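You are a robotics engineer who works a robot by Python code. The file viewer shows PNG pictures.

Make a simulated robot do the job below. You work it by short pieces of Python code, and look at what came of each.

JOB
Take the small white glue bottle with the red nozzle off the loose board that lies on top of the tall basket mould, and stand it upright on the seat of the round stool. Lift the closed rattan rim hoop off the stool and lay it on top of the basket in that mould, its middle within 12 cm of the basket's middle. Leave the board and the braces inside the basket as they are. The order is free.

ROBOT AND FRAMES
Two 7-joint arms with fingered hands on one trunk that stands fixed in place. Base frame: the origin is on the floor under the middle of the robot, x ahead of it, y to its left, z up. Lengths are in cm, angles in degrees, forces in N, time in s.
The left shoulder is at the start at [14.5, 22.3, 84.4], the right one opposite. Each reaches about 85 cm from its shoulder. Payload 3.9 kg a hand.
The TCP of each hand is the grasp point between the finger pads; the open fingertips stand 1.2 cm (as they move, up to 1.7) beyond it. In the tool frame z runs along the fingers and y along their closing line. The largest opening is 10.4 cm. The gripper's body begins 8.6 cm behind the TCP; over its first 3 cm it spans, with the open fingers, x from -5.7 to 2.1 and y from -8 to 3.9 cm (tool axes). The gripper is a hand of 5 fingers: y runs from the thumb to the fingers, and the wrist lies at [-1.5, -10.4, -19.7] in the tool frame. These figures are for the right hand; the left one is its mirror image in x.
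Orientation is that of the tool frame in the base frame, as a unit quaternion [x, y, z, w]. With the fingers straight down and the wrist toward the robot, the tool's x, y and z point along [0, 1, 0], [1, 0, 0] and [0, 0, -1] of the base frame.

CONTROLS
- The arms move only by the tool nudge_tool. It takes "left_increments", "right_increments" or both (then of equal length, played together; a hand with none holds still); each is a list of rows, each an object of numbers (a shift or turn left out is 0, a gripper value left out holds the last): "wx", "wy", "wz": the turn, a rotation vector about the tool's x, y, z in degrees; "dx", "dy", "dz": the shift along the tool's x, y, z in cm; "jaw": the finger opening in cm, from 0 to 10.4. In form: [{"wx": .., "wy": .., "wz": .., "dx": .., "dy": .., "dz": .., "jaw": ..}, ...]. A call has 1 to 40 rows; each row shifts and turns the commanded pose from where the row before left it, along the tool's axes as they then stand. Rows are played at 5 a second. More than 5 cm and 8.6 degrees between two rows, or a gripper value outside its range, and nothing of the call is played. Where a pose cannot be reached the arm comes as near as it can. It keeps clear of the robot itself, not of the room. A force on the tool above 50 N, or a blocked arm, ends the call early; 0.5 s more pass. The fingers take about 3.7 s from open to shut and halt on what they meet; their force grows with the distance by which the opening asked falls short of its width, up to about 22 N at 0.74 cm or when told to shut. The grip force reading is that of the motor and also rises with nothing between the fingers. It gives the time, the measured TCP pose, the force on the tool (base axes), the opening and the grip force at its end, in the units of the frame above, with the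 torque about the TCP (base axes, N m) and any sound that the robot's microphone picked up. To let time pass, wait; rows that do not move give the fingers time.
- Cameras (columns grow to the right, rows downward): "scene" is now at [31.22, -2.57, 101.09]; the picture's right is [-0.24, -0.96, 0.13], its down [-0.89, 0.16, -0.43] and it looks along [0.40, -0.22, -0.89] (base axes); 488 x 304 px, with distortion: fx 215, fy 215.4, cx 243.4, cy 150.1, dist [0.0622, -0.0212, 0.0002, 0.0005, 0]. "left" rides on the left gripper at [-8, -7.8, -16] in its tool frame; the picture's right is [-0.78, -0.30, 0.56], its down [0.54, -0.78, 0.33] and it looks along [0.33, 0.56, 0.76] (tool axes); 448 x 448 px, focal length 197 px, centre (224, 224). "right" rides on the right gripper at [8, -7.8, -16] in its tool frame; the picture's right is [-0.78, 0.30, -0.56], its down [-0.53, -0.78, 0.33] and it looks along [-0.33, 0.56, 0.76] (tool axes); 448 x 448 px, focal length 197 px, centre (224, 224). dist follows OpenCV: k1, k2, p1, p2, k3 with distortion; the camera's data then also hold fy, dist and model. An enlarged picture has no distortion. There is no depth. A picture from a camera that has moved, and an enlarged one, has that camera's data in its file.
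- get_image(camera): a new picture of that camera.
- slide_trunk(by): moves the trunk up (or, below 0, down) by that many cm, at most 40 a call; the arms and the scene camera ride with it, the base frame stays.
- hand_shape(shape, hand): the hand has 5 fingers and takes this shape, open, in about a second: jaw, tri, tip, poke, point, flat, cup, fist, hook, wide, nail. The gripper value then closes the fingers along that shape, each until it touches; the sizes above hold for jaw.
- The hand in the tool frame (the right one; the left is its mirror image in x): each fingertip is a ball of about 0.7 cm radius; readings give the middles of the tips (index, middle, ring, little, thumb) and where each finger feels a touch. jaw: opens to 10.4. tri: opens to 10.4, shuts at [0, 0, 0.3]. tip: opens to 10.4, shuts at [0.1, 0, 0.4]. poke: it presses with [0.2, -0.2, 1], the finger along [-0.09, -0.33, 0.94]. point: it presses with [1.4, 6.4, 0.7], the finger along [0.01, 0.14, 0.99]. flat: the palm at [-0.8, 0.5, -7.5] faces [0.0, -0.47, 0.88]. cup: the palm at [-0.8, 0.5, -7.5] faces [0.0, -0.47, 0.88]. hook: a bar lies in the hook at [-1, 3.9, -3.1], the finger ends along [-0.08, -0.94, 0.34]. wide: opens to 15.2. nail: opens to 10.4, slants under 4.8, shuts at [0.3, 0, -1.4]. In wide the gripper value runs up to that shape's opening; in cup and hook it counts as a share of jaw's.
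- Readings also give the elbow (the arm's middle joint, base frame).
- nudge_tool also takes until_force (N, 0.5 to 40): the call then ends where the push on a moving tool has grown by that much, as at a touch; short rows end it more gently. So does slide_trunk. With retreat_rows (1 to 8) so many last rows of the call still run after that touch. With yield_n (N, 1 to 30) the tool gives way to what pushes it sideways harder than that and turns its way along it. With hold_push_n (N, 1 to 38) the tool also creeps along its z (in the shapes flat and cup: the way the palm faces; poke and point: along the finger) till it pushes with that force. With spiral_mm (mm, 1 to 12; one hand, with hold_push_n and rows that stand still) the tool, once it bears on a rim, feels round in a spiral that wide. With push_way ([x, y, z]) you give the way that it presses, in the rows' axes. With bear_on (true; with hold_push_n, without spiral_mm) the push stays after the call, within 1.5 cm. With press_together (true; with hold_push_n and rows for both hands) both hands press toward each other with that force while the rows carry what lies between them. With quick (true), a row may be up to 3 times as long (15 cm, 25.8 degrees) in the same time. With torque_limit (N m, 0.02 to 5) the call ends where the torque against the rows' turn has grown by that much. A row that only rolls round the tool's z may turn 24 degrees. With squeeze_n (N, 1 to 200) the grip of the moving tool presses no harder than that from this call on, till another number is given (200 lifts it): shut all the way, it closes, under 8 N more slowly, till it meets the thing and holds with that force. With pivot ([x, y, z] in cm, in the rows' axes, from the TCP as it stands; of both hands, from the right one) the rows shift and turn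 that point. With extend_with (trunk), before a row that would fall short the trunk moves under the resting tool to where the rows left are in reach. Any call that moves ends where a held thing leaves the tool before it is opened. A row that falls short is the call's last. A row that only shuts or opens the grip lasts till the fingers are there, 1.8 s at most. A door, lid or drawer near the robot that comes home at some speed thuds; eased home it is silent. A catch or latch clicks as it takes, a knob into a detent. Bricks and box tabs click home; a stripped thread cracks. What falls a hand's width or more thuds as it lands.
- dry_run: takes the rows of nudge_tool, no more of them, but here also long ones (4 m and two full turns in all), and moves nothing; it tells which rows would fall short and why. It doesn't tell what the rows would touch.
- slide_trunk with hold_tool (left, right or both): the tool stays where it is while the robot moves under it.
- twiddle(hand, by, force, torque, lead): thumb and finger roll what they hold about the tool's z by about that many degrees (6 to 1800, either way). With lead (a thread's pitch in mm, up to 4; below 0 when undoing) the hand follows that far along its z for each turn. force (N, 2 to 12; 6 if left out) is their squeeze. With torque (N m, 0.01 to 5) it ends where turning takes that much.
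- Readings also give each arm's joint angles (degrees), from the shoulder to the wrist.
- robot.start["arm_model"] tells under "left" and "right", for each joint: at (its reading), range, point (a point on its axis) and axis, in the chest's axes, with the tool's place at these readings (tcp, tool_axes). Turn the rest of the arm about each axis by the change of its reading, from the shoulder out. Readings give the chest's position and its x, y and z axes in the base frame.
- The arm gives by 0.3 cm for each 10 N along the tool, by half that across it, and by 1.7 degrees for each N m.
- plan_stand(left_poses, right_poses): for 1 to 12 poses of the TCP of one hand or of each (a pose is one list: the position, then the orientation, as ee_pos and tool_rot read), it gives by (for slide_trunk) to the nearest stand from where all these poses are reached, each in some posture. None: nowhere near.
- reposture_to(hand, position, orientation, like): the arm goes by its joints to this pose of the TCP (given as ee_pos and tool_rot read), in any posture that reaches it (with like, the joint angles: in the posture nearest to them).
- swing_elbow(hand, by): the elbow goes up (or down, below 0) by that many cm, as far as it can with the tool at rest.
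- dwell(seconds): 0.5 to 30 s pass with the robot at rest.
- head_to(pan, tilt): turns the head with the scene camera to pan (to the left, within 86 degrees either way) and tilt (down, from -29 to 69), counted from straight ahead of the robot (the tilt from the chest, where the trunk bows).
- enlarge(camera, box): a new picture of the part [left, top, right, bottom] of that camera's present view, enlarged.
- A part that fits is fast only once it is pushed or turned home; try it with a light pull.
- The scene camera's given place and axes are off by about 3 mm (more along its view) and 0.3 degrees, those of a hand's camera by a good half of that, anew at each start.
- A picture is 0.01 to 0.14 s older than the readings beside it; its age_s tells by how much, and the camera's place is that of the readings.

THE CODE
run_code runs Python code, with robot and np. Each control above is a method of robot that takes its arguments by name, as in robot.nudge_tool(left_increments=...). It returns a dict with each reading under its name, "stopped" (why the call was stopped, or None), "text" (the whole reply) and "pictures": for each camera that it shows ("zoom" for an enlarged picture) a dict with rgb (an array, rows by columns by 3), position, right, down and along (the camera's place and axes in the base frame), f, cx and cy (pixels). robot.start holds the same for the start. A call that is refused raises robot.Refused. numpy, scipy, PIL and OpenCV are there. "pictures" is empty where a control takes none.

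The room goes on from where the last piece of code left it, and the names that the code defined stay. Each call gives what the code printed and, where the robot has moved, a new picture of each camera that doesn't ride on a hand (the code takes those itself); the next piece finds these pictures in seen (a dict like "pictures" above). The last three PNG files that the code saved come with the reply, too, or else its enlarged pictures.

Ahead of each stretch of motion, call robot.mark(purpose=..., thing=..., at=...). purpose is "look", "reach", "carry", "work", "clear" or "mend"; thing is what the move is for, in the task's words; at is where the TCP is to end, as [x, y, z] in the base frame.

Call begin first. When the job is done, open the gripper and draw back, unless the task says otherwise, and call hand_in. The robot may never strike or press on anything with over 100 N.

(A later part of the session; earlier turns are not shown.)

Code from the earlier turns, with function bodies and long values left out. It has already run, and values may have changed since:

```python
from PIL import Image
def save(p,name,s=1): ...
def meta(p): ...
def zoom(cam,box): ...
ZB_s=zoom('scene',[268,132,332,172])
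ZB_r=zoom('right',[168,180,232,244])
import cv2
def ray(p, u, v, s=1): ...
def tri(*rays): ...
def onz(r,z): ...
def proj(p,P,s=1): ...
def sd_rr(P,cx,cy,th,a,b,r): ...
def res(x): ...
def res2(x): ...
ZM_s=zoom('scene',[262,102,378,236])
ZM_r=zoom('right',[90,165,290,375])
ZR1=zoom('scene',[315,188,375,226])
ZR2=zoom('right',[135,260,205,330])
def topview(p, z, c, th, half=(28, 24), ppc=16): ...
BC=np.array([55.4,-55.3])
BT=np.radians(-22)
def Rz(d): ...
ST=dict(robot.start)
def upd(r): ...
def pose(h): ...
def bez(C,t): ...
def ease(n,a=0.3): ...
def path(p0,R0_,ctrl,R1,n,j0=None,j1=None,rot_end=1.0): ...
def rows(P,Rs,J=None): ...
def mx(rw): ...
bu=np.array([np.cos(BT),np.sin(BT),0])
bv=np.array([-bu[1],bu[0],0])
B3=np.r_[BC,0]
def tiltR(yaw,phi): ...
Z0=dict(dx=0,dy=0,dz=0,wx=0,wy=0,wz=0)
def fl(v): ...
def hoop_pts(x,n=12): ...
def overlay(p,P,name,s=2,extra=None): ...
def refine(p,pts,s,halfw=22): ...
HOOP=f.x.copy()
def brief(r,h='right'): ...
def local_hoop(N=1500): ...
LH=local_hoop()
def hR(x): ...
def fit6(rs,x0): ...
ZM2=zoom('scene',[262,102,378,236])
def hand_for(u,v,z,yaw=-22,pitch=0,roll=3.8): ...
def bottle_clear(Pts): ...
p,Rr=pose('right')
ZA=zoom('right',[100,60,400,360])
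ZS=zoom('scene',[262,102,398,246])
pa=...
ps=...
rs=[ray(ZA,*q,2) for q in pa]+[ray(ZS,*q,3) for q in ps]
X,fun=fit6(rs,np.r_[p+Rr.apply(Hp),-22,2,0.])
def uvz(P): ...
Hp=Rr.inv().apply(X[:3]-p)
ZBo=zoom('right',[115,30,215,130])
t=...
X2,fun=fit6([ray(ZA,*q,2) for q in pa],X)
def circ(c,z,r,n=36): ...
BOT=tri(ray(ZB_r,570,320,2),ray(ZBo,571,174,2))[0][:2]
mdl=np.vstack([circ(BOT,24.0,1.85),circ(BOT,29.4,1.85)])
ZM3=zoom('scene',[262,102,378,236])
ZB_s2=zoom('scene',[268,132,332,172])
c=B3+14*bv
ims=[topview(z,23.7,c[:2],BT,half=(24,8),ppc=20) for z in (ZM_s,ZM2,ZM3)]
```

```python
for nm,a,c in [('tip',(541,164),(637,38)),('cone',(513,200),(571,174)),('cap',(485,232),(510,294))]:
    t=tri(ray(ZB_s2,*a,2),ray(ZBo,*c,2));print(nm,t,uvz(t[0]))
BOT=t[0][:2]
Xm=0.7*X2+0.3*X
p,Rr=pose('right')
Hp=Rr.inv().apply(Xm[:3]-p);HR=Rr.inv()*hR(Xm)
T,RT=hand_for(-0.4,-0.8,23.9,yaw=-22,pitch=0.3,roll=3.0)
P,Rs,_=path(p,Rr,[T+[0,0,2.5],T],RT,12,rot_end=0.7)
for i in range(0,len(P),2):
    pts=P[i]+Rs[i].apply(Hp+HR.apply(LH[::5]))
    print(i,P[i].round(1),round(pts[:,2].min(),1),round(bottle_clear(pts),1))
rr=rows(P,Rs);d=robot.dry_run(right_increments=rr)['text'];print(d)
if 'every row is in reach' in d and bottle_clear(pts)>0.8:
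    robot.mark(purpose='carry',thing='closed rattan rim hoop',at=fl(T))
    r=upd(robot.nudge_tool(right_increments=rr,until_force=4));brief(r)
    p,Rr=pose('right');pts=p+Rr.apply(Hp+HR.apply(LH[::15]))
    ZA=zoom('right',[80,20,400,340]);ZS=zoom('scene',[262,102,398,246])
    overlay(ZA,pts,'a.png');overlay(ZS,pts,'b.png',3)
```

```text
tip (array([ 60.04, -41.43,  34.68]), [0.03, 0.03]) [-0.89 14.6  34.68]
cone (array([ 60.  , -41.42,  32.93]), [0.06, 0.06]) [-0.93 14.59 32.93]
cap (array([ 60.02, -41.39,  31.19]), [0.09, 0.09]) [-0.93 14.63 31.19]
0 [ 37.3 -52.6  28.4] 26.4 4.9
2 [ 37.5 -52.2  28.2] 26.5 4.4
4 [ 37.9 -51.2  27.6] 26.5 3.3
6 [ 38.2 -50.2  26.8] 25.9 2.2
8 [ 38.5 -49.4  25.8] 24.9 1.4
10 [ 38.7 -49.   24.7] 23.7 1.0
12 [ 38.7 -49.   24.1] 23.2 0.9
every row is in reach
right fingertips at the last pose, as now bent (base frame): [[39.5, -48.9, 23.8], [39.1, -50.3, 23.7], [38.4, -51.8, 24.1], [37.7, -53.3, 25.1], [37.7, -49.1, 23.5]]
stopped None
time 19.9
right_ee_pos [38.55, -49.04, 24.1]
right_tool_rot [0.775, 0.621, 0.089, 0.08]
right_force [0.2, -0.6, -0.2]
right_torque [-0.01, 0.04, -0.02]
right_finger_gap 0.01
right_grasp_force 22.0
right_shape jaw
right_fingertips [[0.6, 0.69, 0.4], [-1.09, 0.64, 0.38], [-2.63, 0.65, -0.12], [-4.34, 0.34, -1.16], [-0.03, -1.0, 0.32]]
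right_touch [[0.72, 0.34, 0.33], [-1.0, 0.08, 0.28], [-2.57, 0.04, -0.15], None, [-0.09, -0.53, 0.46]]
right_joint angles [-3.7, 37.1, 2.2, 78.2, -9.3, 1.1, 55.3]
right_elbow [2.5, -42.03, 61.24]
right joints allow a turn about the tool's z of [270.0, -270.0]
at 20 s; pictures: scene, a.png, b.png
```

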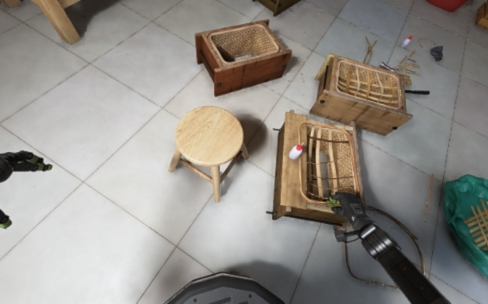

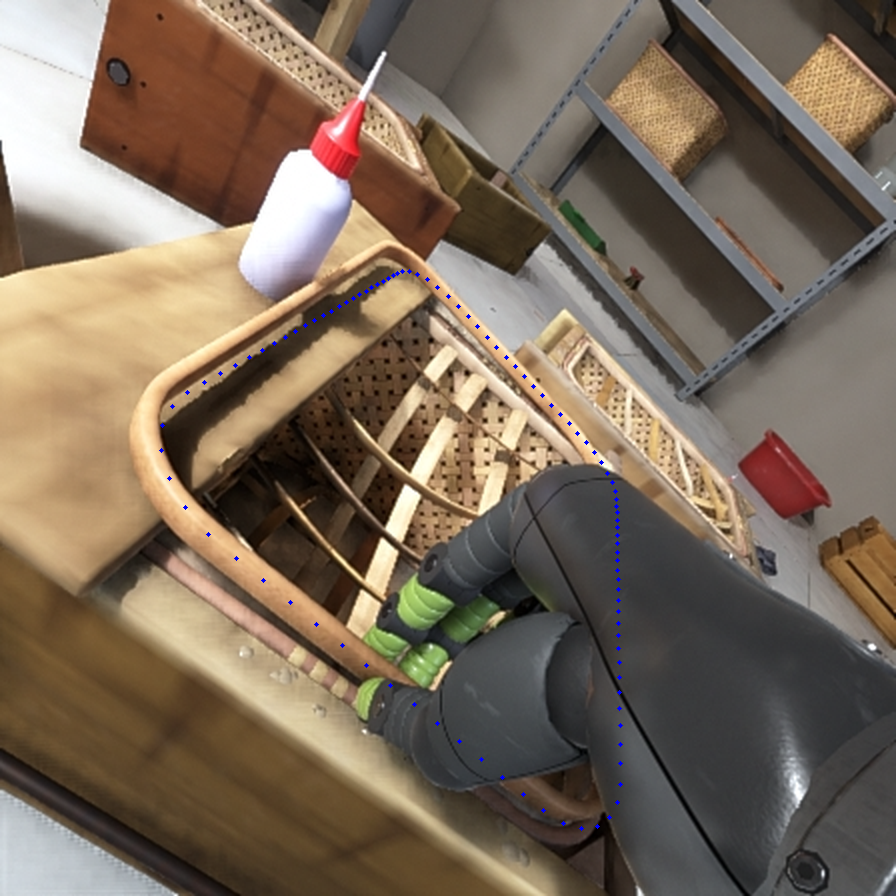

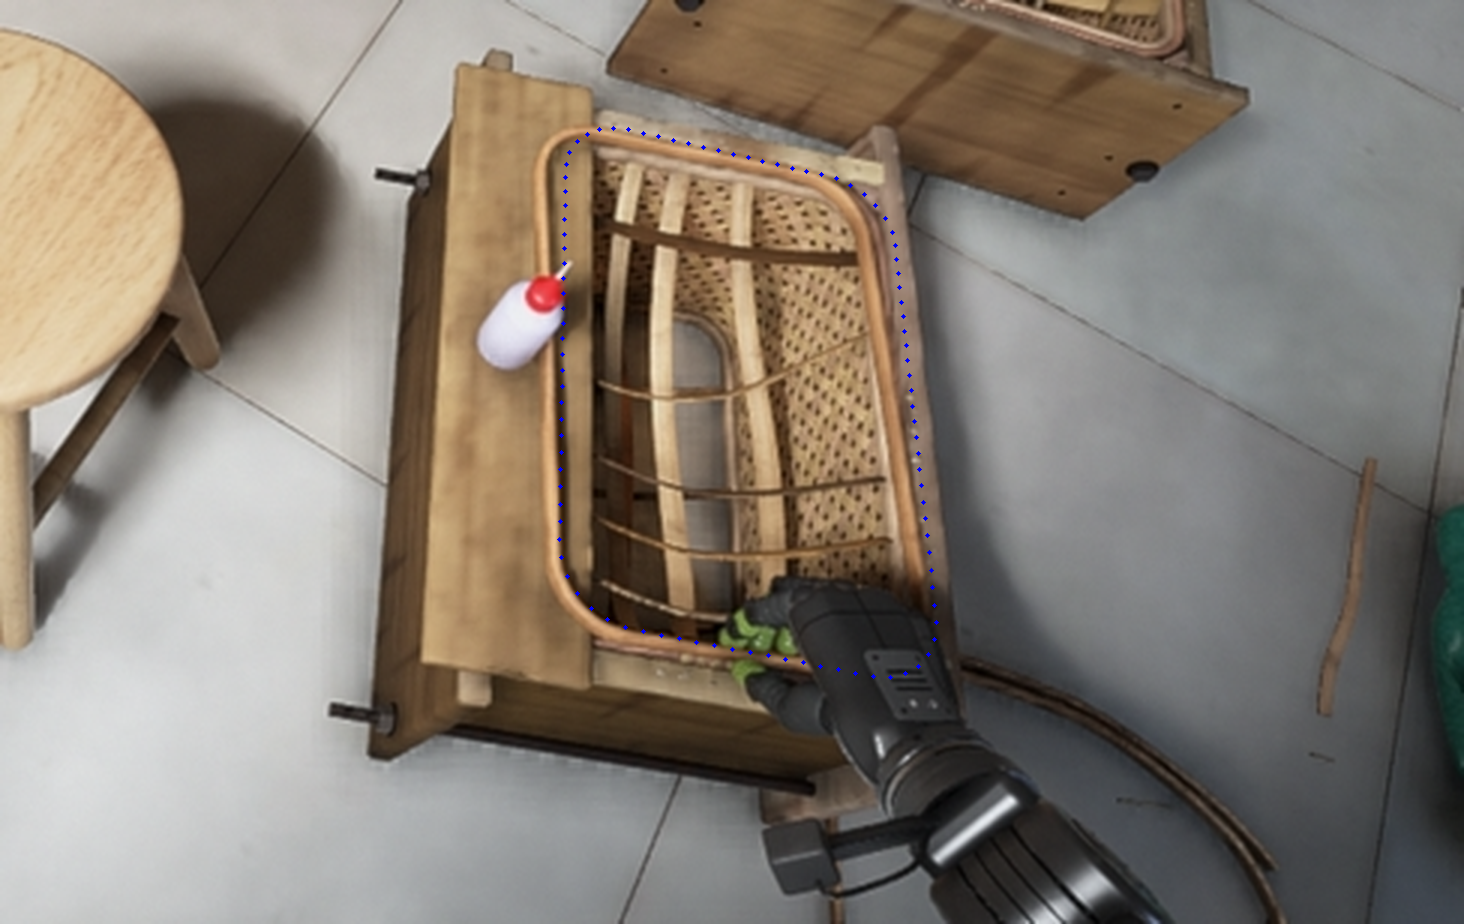

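```python
pa=[(390,250),(430,275),(490,340),(560,420),(350,267),(280,313),(210,356),(158,395),(148,455),(185,520),(250,578),(320,635),(370,666),(520,790),(570,811)]
ps=[(590,135),(660,147),(740,163),(815,181),(857,222),(873,300),(893,430),(912,560),(710,648),(640,639),(585,621),(555,560),(549,450),(542,250),(543,170)]
ra=[ray(ZA,*q,2) for q in pa];rs=[ray(ZS,*q,3) for q in ps]
x0=np.r_[p+Rr.apply(Hp),-21,0,5.]
for q in (ra,ra+rs,rs):
    X,fun=fit6(q,x0);print(X.round(2),uvz(X[:3]),fun.std(),[list(map(float,uvz(hR(X).apply(k)+X[:3]))) for k in ([13,12.14,0],[-13,12.14,0],[13,-12.14,0],[-13,-12.14,0])])
X,_=fit6(ra,x0)
ZC=zoom('right',[110,170,250,310]);save(ZC,'a.png',2)
```

```text
[ 55.19 -54.84  23.71 -18.88  -0.07   5.18] [-0.37  0.35 23.71] 0.06000531443558249 [[11.95, 13.13, 24.83], [-14.01, 11.72, 24.8], [13.27, -11.01, 22.63], [-12.69, -12.43, 22.6]]
[ 54.8  -54.68  23.89 -18.83   0.68   5.21] [-0.79  0.35 23.89] 0.15111338005913488 [[11.53, 13.14, 24.83], [-14.43, 11.7, 25.14], [12.84, -11.01, 22.63], [-13.12, -12.45, 22.94]]
[ 55.06 -55.43  22.53 -18.91  -0.14   3.85] [-0.26 -0.25 22.53] 0.06810757587718362 [[12.06, 12.55, 23.38], [-13.9, 11.15, 23.31], [13.37, -11.64, 21.75], [-12.59, -13.04, 21.68]]
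at 20 s; pictures: a.png
```

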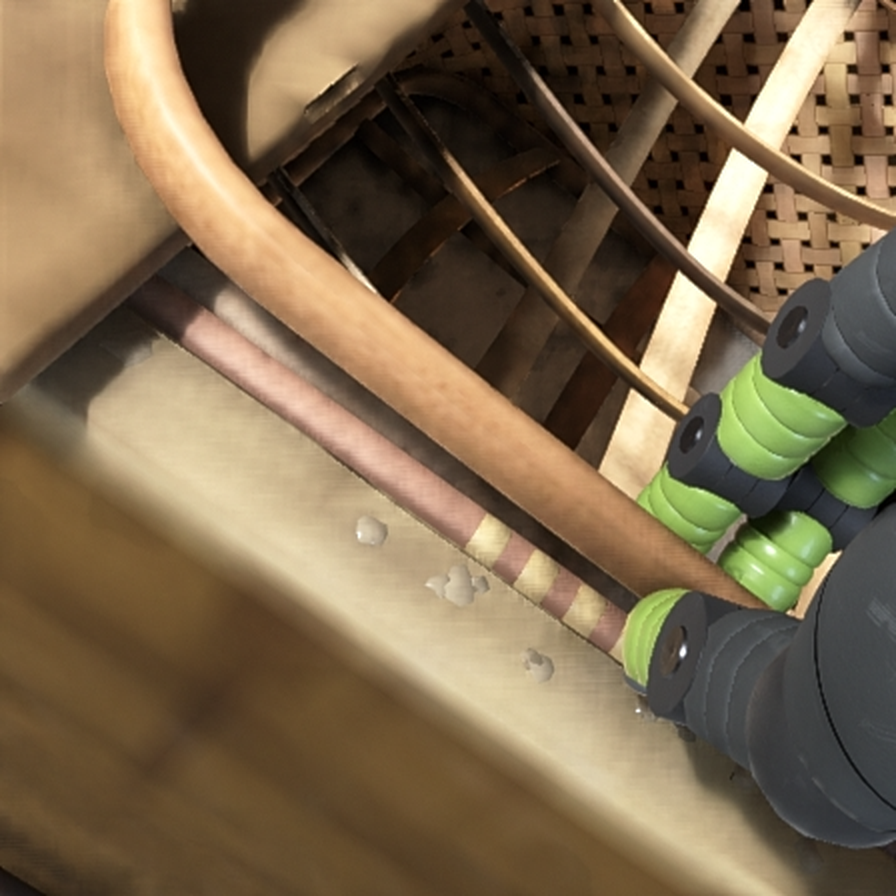

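```python
p,Rr=pose('right')
Hp=Rr.inv().apply(X[:3]-p);HR=Rr.inv()*hR(X)
T,RT=hand_for(-0.4,-0.7,23.35,yaw=-21.8,pitch=0.2,roll=3.6)
print(T,p)
rr=rows(*path(p,Rr,[T],RT,5))
robot.mark(purpose='carry',thing='closed rattan rim hoop',at=fl(T))
r=upd(robot.nudge_tool(right_increments=rr,until_force=4));brief(r)
p,Rr=pose('right');pts=p+Rr.apply(Hp+HR.apply(LH[::15]))
ZA=zoom('right',[80,20,400,340]);ZS=zoom('scene',[262,102,398,246])
overlay(ZA,pts,'a.png');overlay(ZS,pts,'b.png',3)
```

```text
[ 38.44985724 -49.15510158  23.81489278] [ 38.55 -49.04  24.1 ]
stopped None
time 21.7
right_ee_pos [38.49, -49.21, 23.75]
right_tool_rot [0.789, 0.604, 0.073, 0.087]
right_force [0.6, 0.5, 0.6]
right_torque [-0.03, 0.05, -0.03]
right_finger_gap 0.06
right_grasp_force 21.9
right_shape jaw
right_fingertips [[0.81, 0.74, 0.36], [-1.09, 0.64, 0.38], [-2.63, 0.65, -0.12], [-4.34, 0.34, -1.16], [0.07, -0.97, 0.32]]
right_touch [[0.79, 0.23, 0.3], [-1.06, 0.13, 0.22], [-2.68, 0.05, -0.13], None, [0.09, -0.56, 0.43]]
right_joint angles [-3.4, 34.7, 3.8, 79.3, -10.4, -2.8, 54.0]
right_elbow [1.62, -41.12, 60.69]
right joints allow a turn about the tool's z of [270.0, -280.0]
at 22 s; pictures: scene, a.png, b.png
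```

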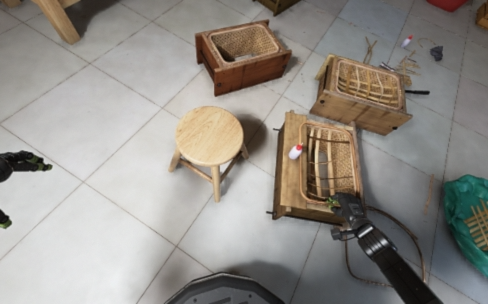

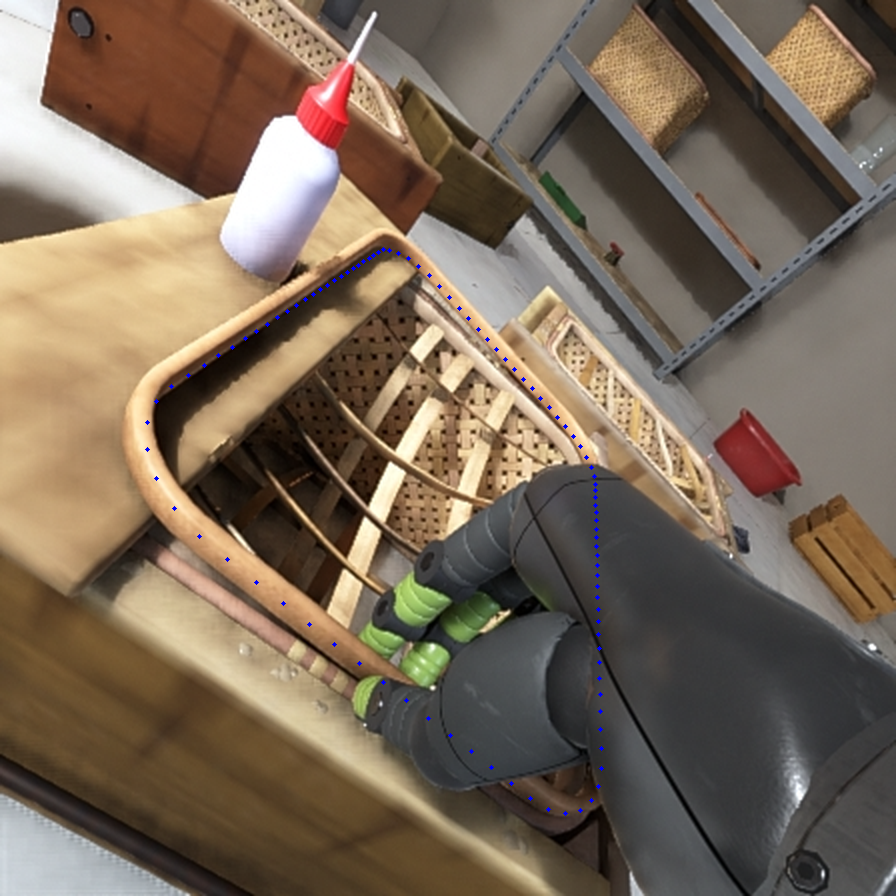

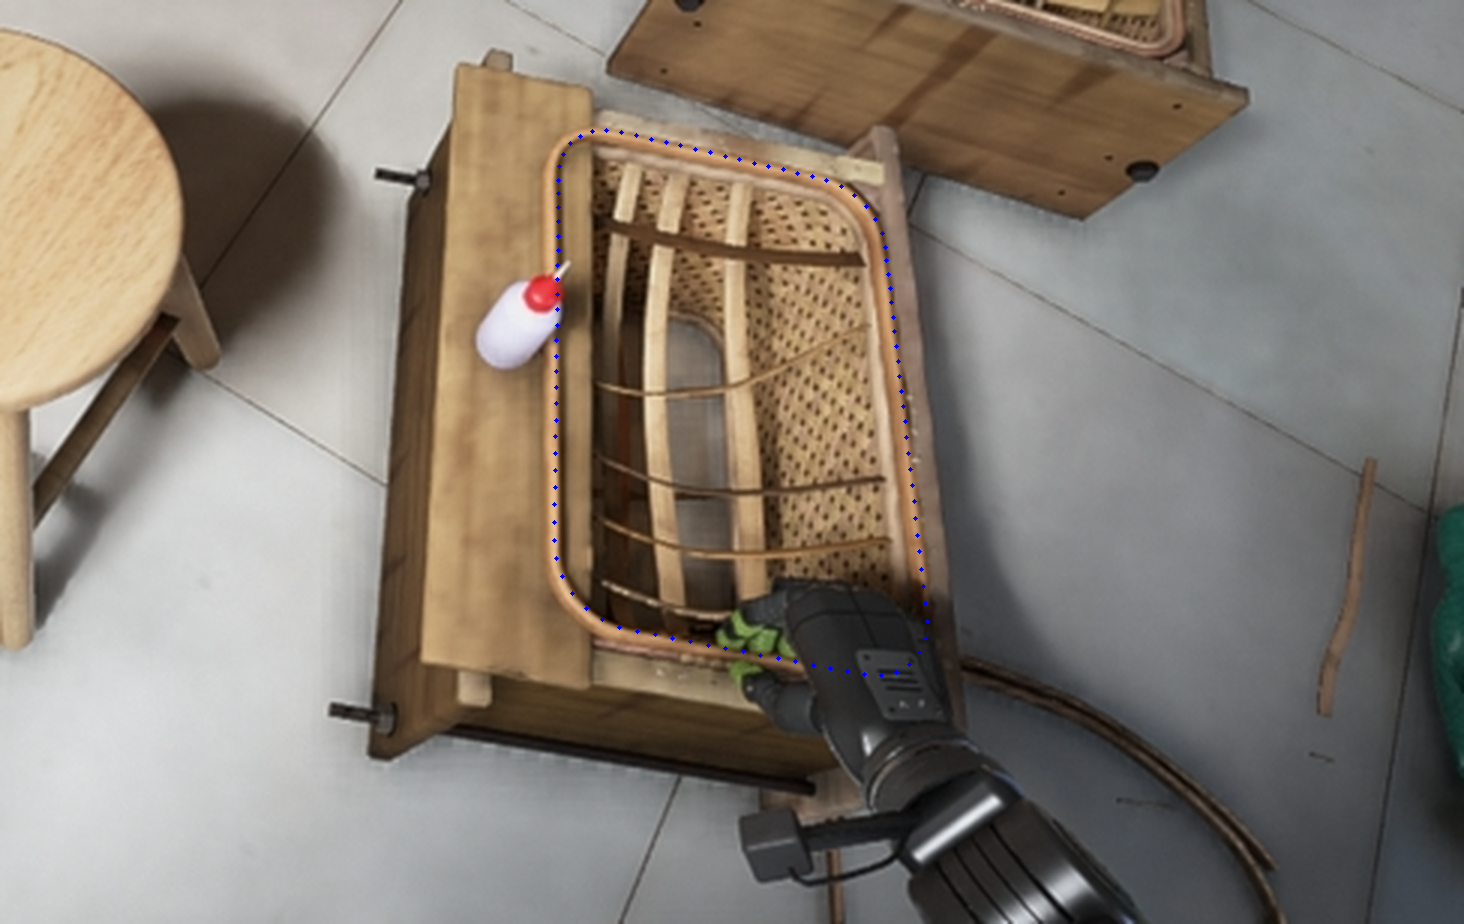

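```python
ZM4=zoom('scene',[262,102,378,236])
ims=[topview(z,22.2,BC,BT,half=(24,16),ppc=15) for z in (ZM2,ZM3,ZM4)]
Image.fromarray(np.hstack(ims)).save('a.png')
ZC=zoom('right',[140,100,310,270]);save(ZC,'b.png',2)
ZD=zoom('scene',[300,170,370,215]);save(ZD,'c.png',2)
```

```text
at 22 s; pictures: a.png, b.png, c.png
```

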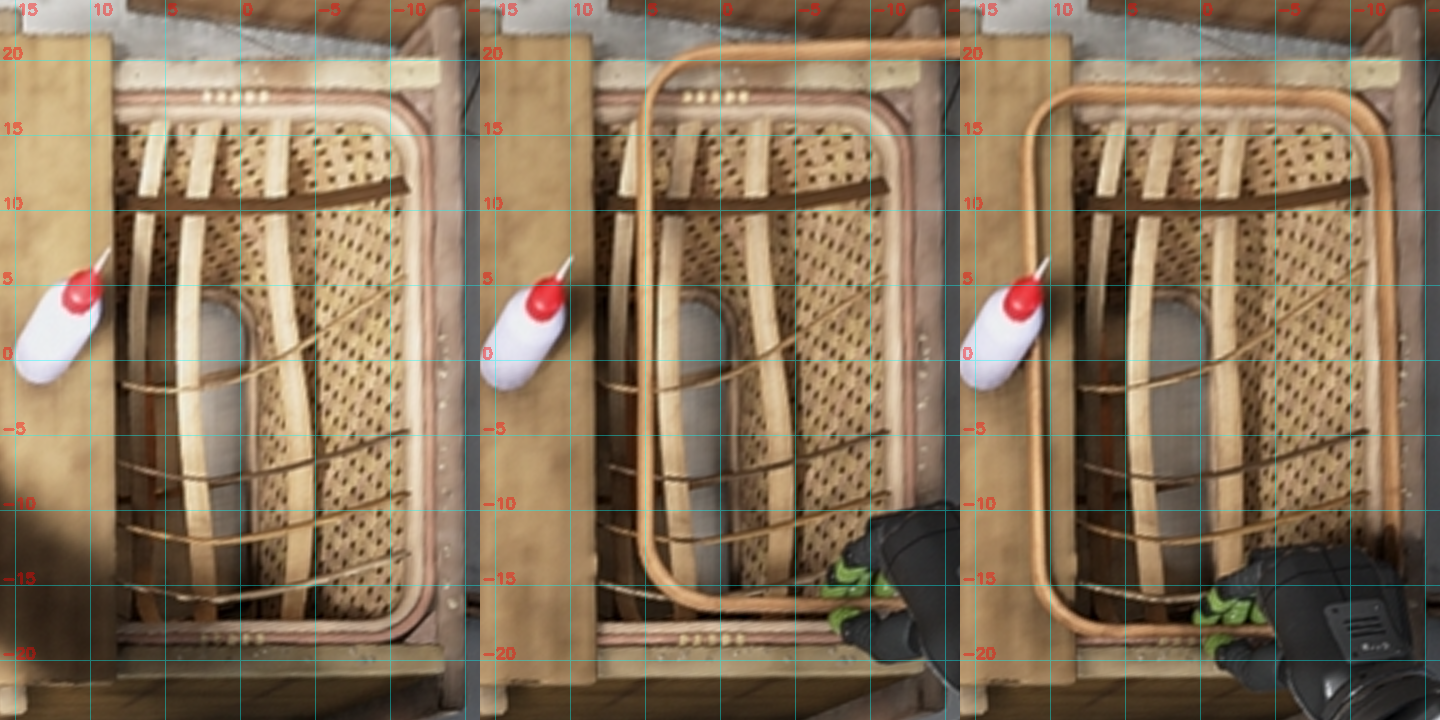

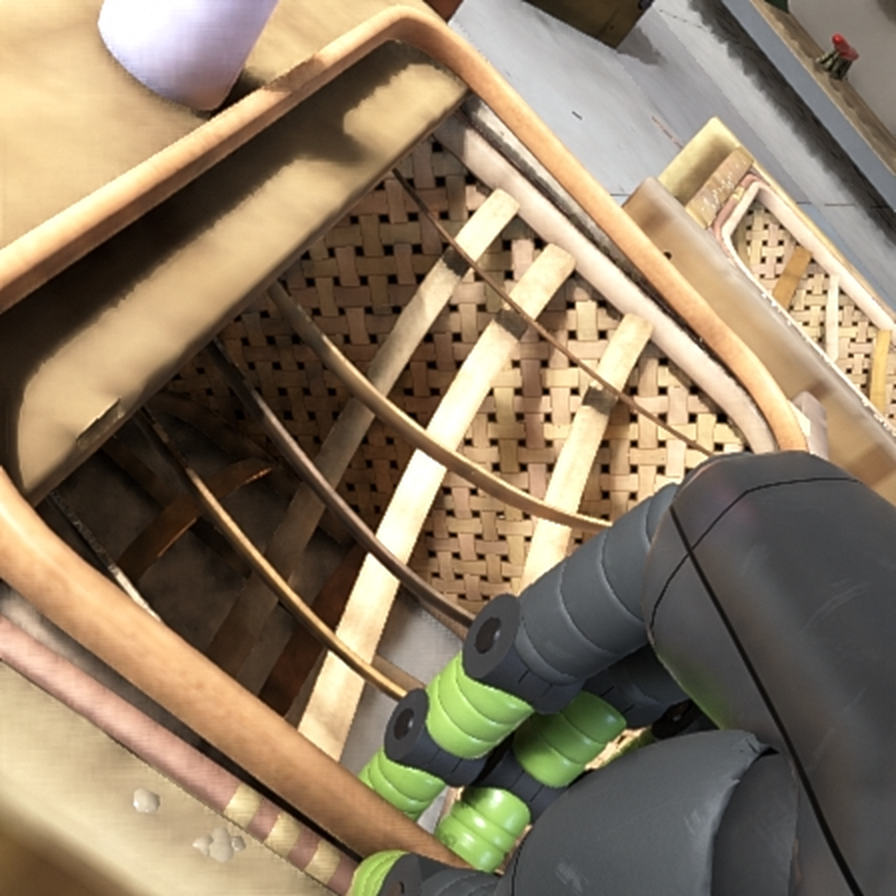

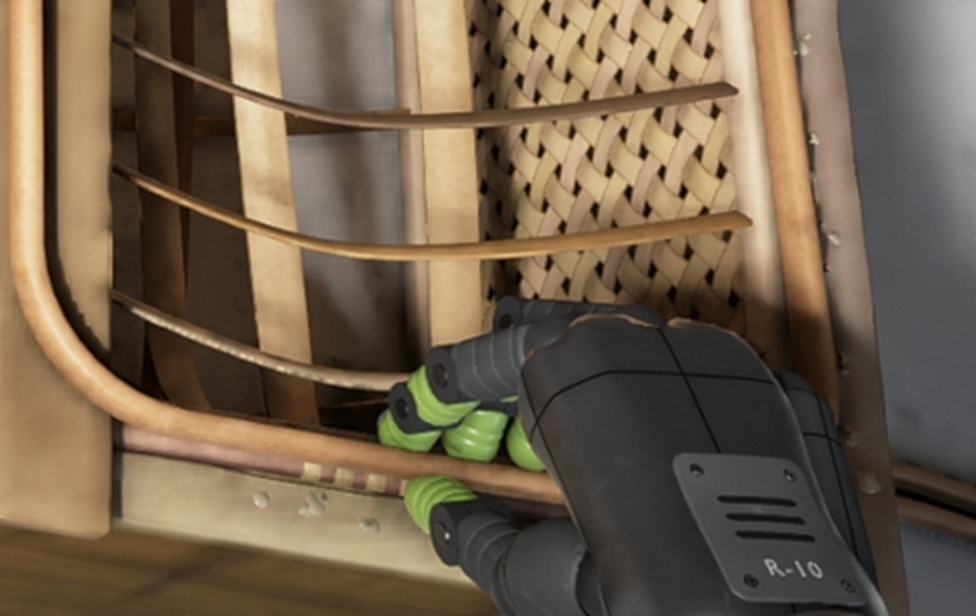

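```python
p,Rr=pose('right');T=p+[0,0,5]
robot.mark(purpose='clear',thing='closed rattan rim hoop',at=fl(T))
rr=[dict(Z0,jaw=2.2)]+rows(*path(p,Rr,[T],Rr,5,2.2,3.6))
r=upd(robot.nudge_tool(right_increments=rr));brief(r)
ZM5=zoom('scene',[262,102,378,236])
ims=[topview(z,22.2,BC,BT,half=(24,16),ppc=15) for z in (ZM2,ZM4,ZM5)]
Image.fromarray(np.hstack(ims)).save('a.png')
ZA=zoom('right',[60,40,380,360]);save(ZA,'b.png',2)
```

```text
stopped None
time 24.9
right_ee_pos [38.54, -49.19, 28.73]
right_tool_rot [0.789, 0.604, 0.073, 0.087]
right_force [0.1, -0.6, 0.0]
right_torque [0.0, -0.02, -0.02]
right_finger_gap 3.56
right_grasp_force 0.0
right_shape jaw
right_fingertips [[0.62, 2.44, 0.36], [-1.13, 2.51, 0.41], [-2.67, 2.6, 0.12], [-4.36, 2.72, -1.19], [0.08, -2.62, 0.28]]
right_joint angles [-11.5, 40.4, 6.6, 91.8, -10.6, -9.4, 60.7]
right_elbow [-0.28, -43.85, 64.07]
right joints allow a turn about the tool's z of [280.0, -280.0]
at 25 s; pictures: scene, a.png, b.png
```

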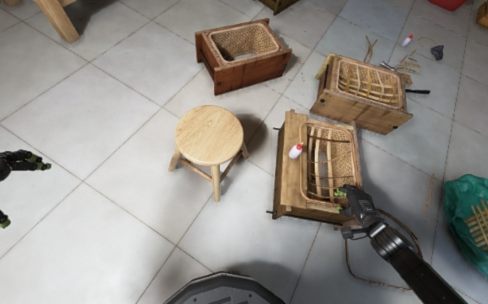

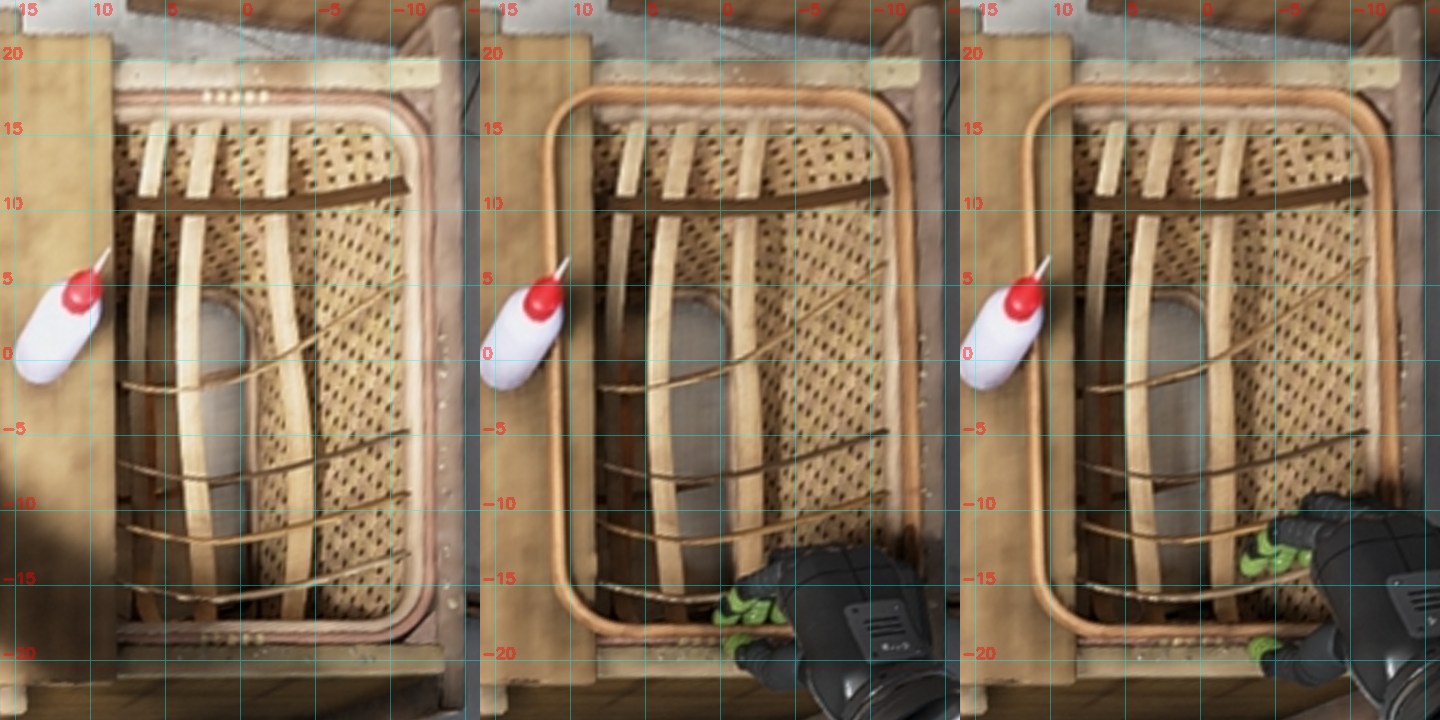

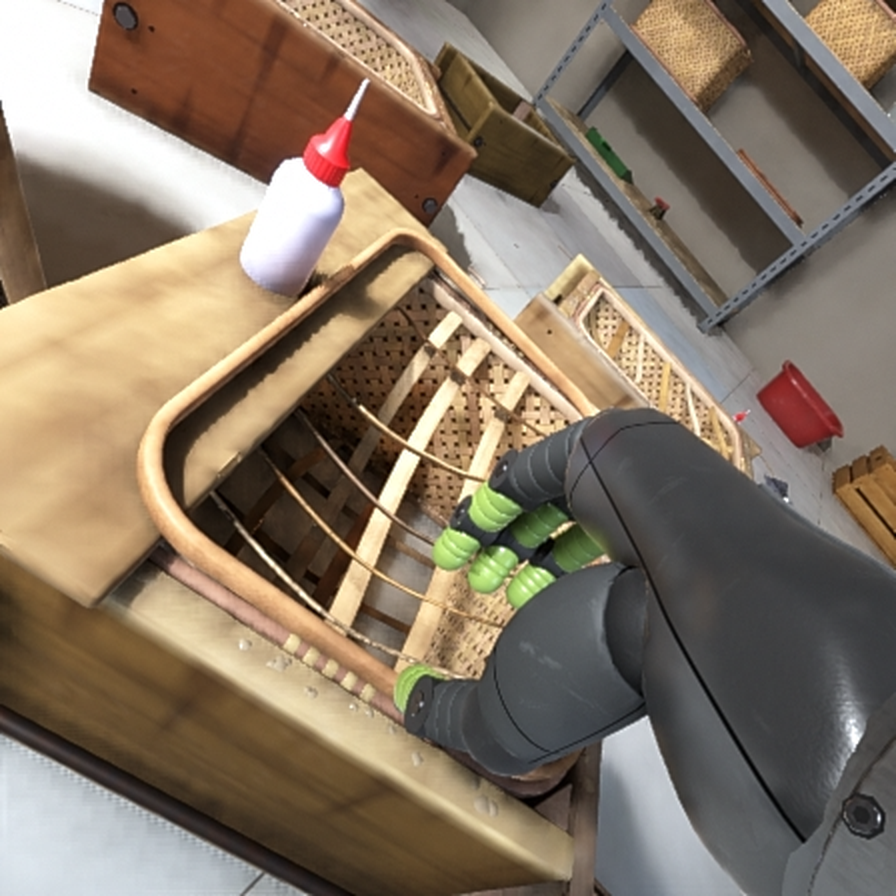

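```python
ZB_s3=zoom('scene',[268,132,332,172])
def redblob(p):
    im=np.asarray(p['rgb']).astype(int);m=((im[...,0]-im[...,1]>85)&(im[...,0]>150)&(im[...,2]>im[...,1]-12)).astype(np.uint8)
    n,l,st,c=cv2.connectedComponentsWithStats(cv2.morphologyEx(m,cv2.MORPH_CLOSE,np.ones((7,7))));return [(st[i,4],c[i].round(1)) for i in range(1,n) if st[i,4]>30]
print(redblob(ZB_s2),redblob(ZB_s3))
print(tri(ray(ZB_s3,541,164,2),ray(ZA,366,82,2)),tri(ray(ZB_s3,513,200,2),ray(ZA,348,118,2)))
RB=tiltR(-15,20)
GB=np.r_[BOT,27.7]
tz=RB.apply([0,0,1]);tx=Rz(-15).apply([0,1,0])
pre=GB-6*tz-2.0*tx
p,Rr=pose('right')
P,Rs,J=path(p,Rr,[p+[3,0,7],pre-5*tx+[-2,0,6],pre],RB,13,3.6,7.2,rot_end=0.85)
for i in range(len(P)):
    g=J[i]/2+0.7
    tips=P[i]+Rs[i].apply([[0.6,g,0.3],[-1.1,g,.4],[-2.8,g,0],[0,-g,.2],[1,g+1.5,-2]])
    print(i,P[i].round(1),round(bottle_clear(tips)-0.3,1),tips[:,2].min().round(1))
rr=rows(P,Rs,J);print(mx(rr));print(robot.dry_run(right_increments=rr)['text'])
```

```text
[(np.int32(1569), array([239.5, 120.1]))] [(np.int32(1591), array([238.7, 114.7]))]
(array([ 59.78, -41.23,  34.82]), [0.09, 0.09]) (array([ 59.71, -41.19,  33.15]), [0.13, 0.13])
0 [ 38.5 -49.2  28.7] 16.9 28.0
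1 [ 38.7 -49.2  29.2] 16.6 28.4
2 [ 39.5 -49.2  30.4] 16.0 29.6
3 [ 40.8 -49.2  31.9] 15.1 31.2
4 [ 42.7 -49.3  33.4] 13.9 32.7
5 [ 44.9 -49.2  34.6] 12.4 34.0
6 [ 47.2 -49.2  35.5] 11.0 34.9
7 [ 49.5 -49.   36.1] 9.5 35.6
8 [ 51.9 -48.6  36.4] 7.8 35.8
9 [ 54.3 -48.1  36.2] 6.3 35.5
10 [ 56.5 -47.3  35.6] 5.3 34.6
11 [ 58.  -46.3  34.6] 4.5 33.6
12 [ 58.8 -45.6  33.7] 3.9 32.7
13 [ 59.  -45.3  33.3] 3.7 32.4
(np.float64(2.4475157241578653), np.float64(2.6939425253705767))
every row is in reach
right fingertips at the last pose, as now bent (base frame): [[61.6, -45.4, 33.2], [61.1, -46.9, 32.6], [60.8, -48.5, 32.4], [60.4, -50.4, 33.0], [56.5, -44.6, 33.1]]
at 25 s; pictures: scene, 066_zoom.png
```

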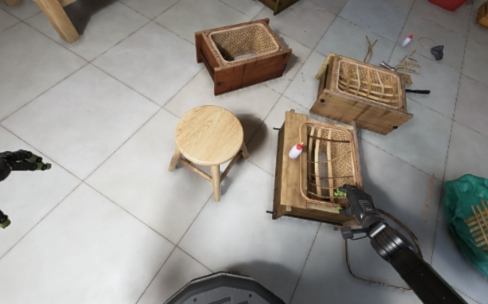

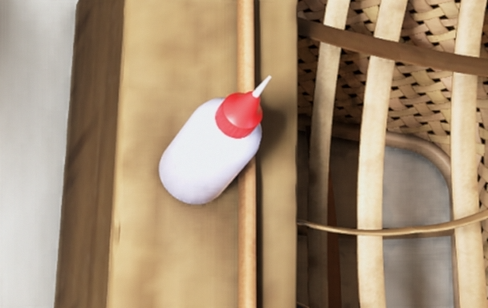

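```python
robot.mark(purpose='reach',thing='small white glue bottle with the red nozzle',at=fl(GB))
r=upd(robot.nudge_tool(right_increments=rr));brief(r)
ZB_s4=zoom('scene',[268,132,332,172]);ZA=zoom('right',[70,150,290,370])
mdl=np.vstack([circ(BOT,23.8,1.85),circ(BOT,29.2,1.85),[np.r_[BOT,34.75]]])
overlay(ZA,mdl,'a.png');overlay(ZB_s4,mdl,'b.png')
```

```text
stopped None
time 27.9
right_ee_pos [58.97, -45.47, 33.25]
right_tool_rot [0.783, 0.597, 0.139, -0.107]
right_force [-0.8, 0.1, 0.2]
right_torque [0.0, 0.02, 0.01]
right_finger_gap 7.05
right_grasp_force 0.0
right_shape jaw
right_fingertips [[0.56, 4.2, 0.41], [-1.09, 4.31, 0.42], [-2.81, 4.46, -0.04], [-4.3, 4.42, -1.26], [0.0, -4.33, 0.33]]
right_joint angles [68.3, 64.9, -82.3, 69.9, 99.8, -5.8, 11.8]
right_elbow [24.6, -50.95, 72.33]
right joints allow a turn about the tool's z of [0.0, 0.0]
at 28 s; pictures: scene, a.png, b.png
```

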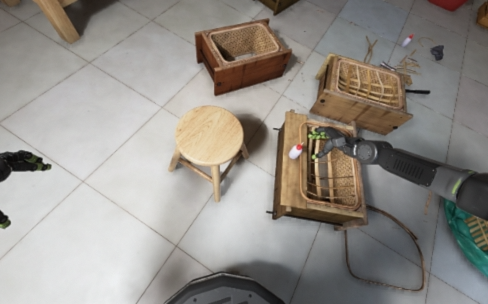

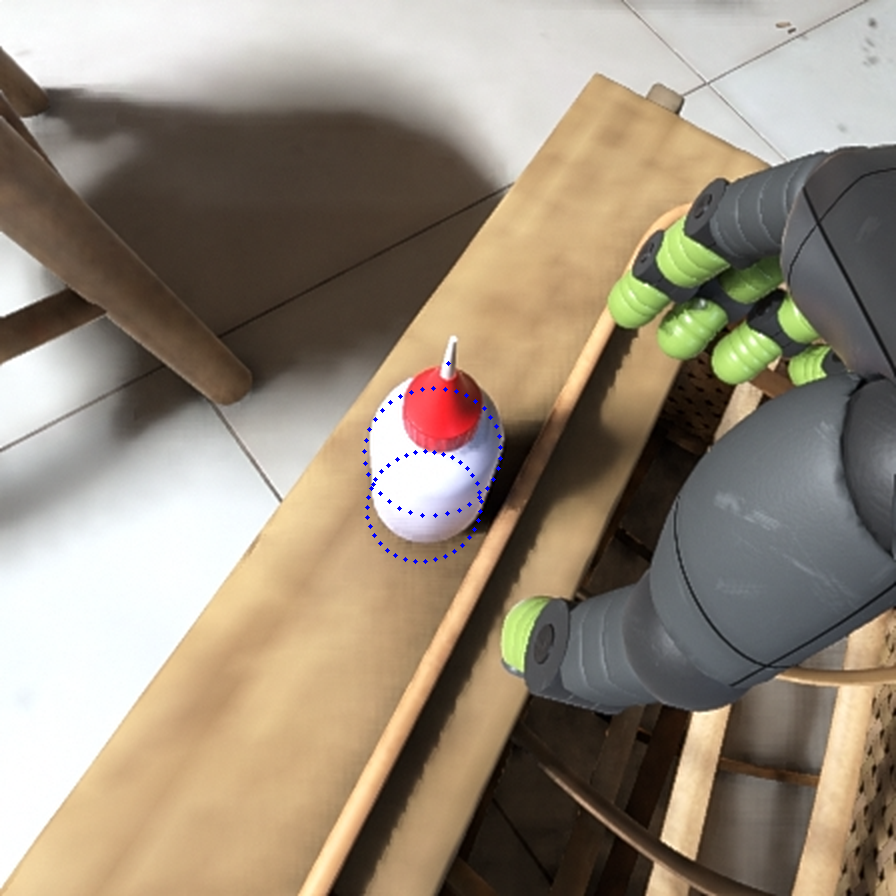

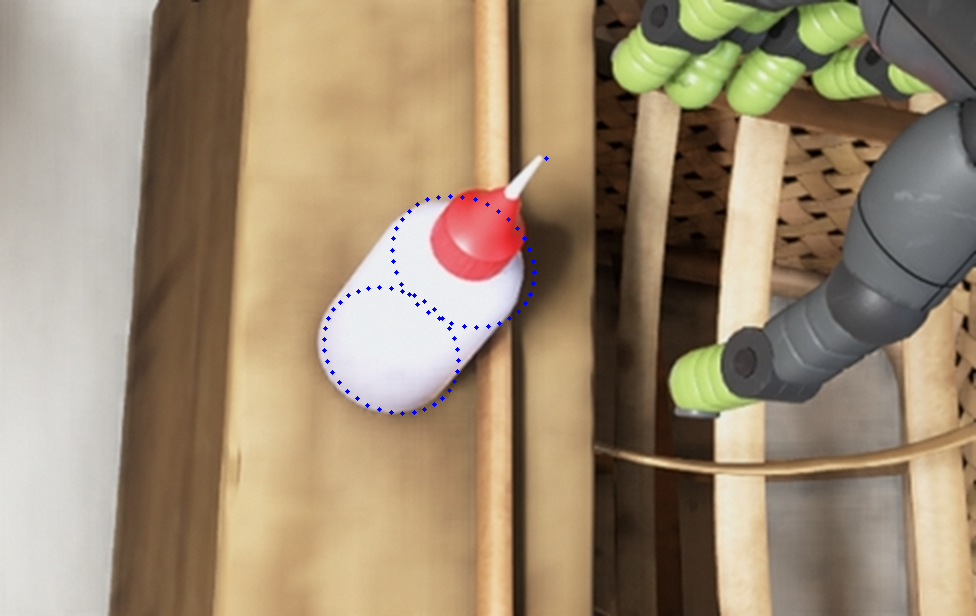

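```python
print(onz(ray(ZA,453,339,2),34.8),onz(ray(ZA,443,404,2),31.3),onz(ray(ZA,427,488,2),24.0),tri(ray(ZA,453,339,2),ray(ZB_s4,540,158,2)))
p,Rr=pose('right');tips=p+Rr.apply(np.array(ST['right_fingertips']))
print(proj(ZA,tips,2).round(),proj(ZB_s4,tips,2).round())
print('idx',tips[0].round(2),tri(ray(ZA,635,303,2),ray(ZB_s4,640,66,2)),'mid',tips[1].round(2),tri(ray(ZA,682,335,2),ray(ZB_s4,692,82,2)),'ring',tips[2].round(2),tri(ray(ZA,735,360,2),ray(ZB_s4,753,88,2)))
```

```text
[ 60.60893613 -41.40015164  34.8       ] [ 60.50165212 -41.4242265   31.3       ] [ 60.51001614 -41.36949652  24.        ] (array([ 60.36, -41.37,  34.71]), [0.27, 0.27])
[[632. 312.]
 [679. 340.]
 [736. 363.]
 [804. 380.]
 [537. 637.]] [[641.  51.]
 [690.  64.]
 [754.  68.]
 [834.  64.]
 [701. 366.]]
idx [ 63.2  -45.94  33.05] (array([ 62.99, -45.81,  33.3 ]), [0.3, 0.3]) mid [ 62.89 -47.46  32.47] (array([ 62.55, -47.29,  32.81]), [0.3, 0.3]) ring [ 62.57 -49.21  32.31] (array([ 62.11, -48.85,  32.76]), [0.27, 0.27])
at 28 s; pictures: none, as the robot has not moved
```

```python
BOT=np.array([60.45,-41.38]);GB=np.r_[BOT,27.6]
p,Rr=pose('right')
rr=rows(*path(p,Rr,[GB-2.5*tz,GB],RB,7,7.2,6.0))+[dict(Z0)]
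d=robot.dry_run(right_increments=rr)['text'];print(d)
if 'every row is in reach' in d:
    robot.mark(purpose='reach',thing='small white glue bottle with the red nozzle',at=fl(GB))
    r=upd(robot.nudge_tool(right_increments=rr+[dict(Z0,jaw=0),dict(Z0)],squeeze_n=9));brief(r)
    ZB_s5=zoom('scene',[268,132,332,172]);ZA=zoom('right',[110,150,330,370])
    mdl=np.vstack([circ(BOT,23.8,1.85),circ(BOT,29.2,1.85),[np.r_[BOT,34.75]]])
    overlay(ZA,mdl,'a.png');overlay(ZB_s5,mdl,'b.png')
```

```text
every row is in reach
right fingertips at the last pose, as now bent (base frame): [[64.7, -41.7, 27.5], [64.4, -43.3, 27.0], [64.0, -45.0, 26.8], [63.6, -46.8, 27.5], [56.3, -40.1, 27.4]]
stopped None
time 32.5
right_ee_pos [60.4, -41.28, 27.72]
right_tool_rot [0.78, 0.601, 0.136, -0.103]
right_force [-1.0, -0.2, -0.1]
right_mean force [-0.06, 0.16, -0.04]
right_torque [0.0, 0.02, 0.0]
right_finger_gap 2.69
right_grasp_force 6.9
right_shape jaw
right_fingertips [[0.74, 2.01, 0.42], [-1.08, 2.01, 0.4], [-2.76, 1.43, -0.05], [-4.21, 1.55, -1.25], [-0.02, -2.39, 0.35]]
right_touch [[0.44, 1.48, 0.28], [-0.87, 1.49, 0.52], None, None, [-0.1, -1.88, 0.31]]
right_joint angles [72.4, 54.0, -94.8, 60.1, 89.1, 1.7, 27.2]
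right_elbow [28.84, -47.5, 69.33]
right joints allow a turn about the tool's z of [0.0, 0.0]
at 33 s; pictures: scene, a.png, b.png
```

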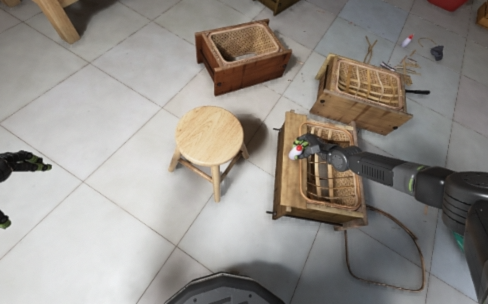

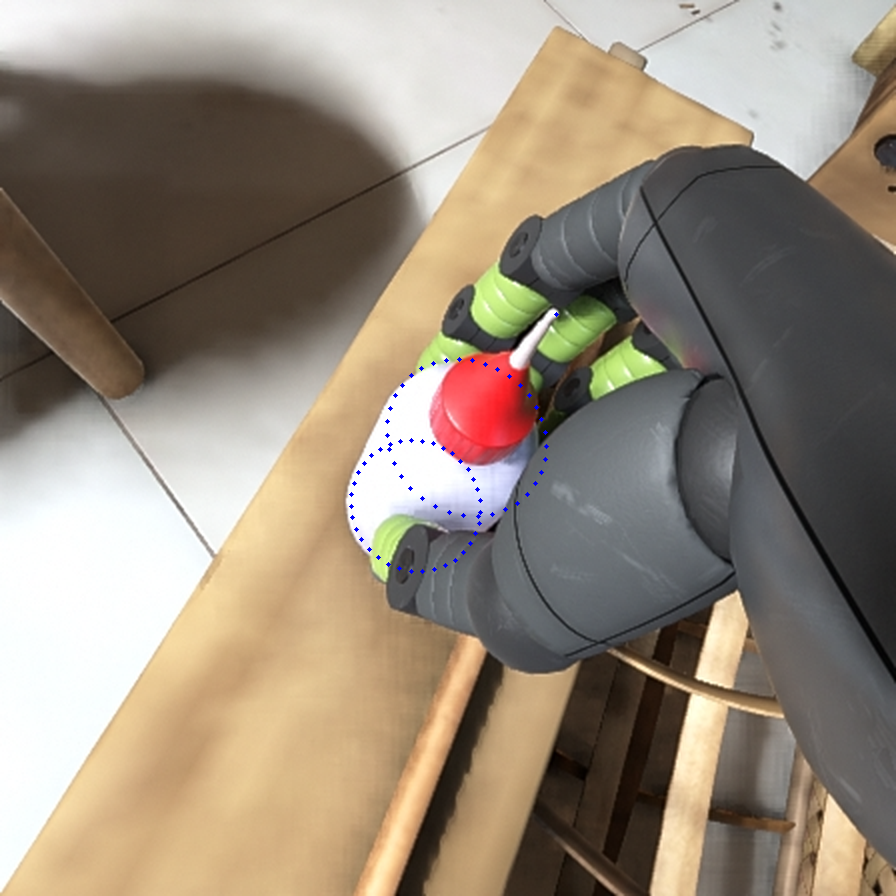

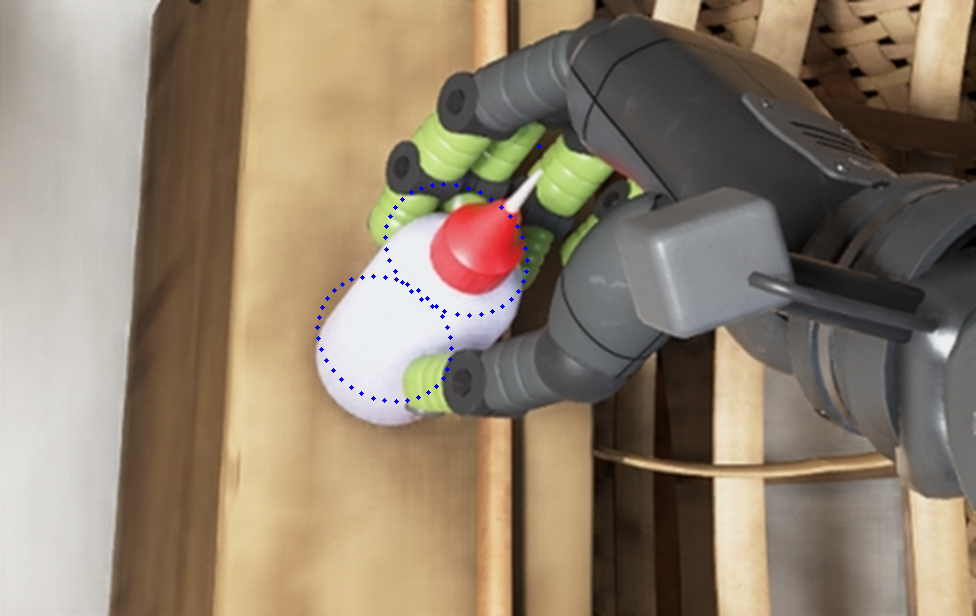

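```python
p,Rr=pose('right');PG,RGB=p.copy(),Rr;ZG=ZA
mdl_t=Rr.inv().apply(mdl-p)
T=np.array([72.2,-9.3,36.2]);RT=Rz(22)*Rr
P,Rs,_=path(p,Rr,[p+[0,0,14],T+[-2,-7,10],T],RT,20)
for i in range(0,len(P),2): print(P[i].round(1),np.hypot(*(P[i][:2]-[72.6,-9.2])).round(1))
rr=rows(P,Rs);print(mx(rr));d=robot.dry_run(right_increments=rr)['text'];print(d)
if 'every row is in reach' in d:
    robot.mark(purpose='carry',thing='small white glue bottle with the red nozzle',at=fl(T-[0,0,2]))
    r=upd(robot.nudge_tool(right_increments=rr));brief(r)
    p,Rr=pose('right');m=p+Rr.apply(mdl_t)
    ZA=zoom('right',[110,150,330,370]);ZL=zoom('left',[270,30,380,140]);ZS=zoom('scene',[165,95,255,170])
    overlay(ZA,m,'a.png');overlay(ZL,m,'b.png');overlay(ZS,m,'c.png')
```

```text
[ 60.4 -41.3  27.7] 34.3
[ 60.4 -41.2  29.1] 34.2
[ 60.9 -40.1  32.7] 33.1
[ 62.1 -37.   36.6] 29.7
[ 63.8 -32.6  39.4] 25.0
[ 65.6 -27.8  41. ] 19.9
[ 67.5 -22.8  41.6] 14.5
[ 69.4 -17.7  41.2] 9.1
[ 71.  -13.1  39.5] 4.2
[ 71.9 -10.2  37.3] 1.2
[72.2 -9.3 36.2] 0.4
(np.float64(2.7118401593751797), np.float64(1.4047883755213808))
every row is in reach
right fingertips at the last pose, as now bent (base frame): [[74.1, -8.3, 36.2], [74.3, -10.0, 35.5], [74.0, -11.7, 35.4], [74.4, -13.5, 36.0], [69.9, -9.5, 36.0]]
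stopped None
time 37.5
right_ee_pos [72.21, -9.37, 36.33]
right_tool_rot [0.652, 0.738, 0.114, -0.127]
right_force [0.7, 0.7, -0.3]
right_torque [0.03, -0.01, -0.02]
right_finger_gap 2.77
right_grasp_force 6.0
right_shape jaw
right_fingertips [[0.57, 1.99, 0.37], [-1.08, 2.01, 0.4], [-2.76, 1.43, -0.05], [-4.21, 1.55, -1.25], [0.03, -2.54, 0.24]]
right_touch [[0.37, 1.5, 0.29], [-0.91, 1.59, 0.48], None, None, [-0.2, -1.91, 0.29]]
right_joint angles [78.6, 23.6, -72.1, 59.7, 52.0, -30.7, 38.8]
right_elbow [38.36, -33.82, 64.87]
right joints allow a turn about the tool's z of [80.0, 0.0]
at 38 s; pictures: scene, a.png, b.png, c.png
```

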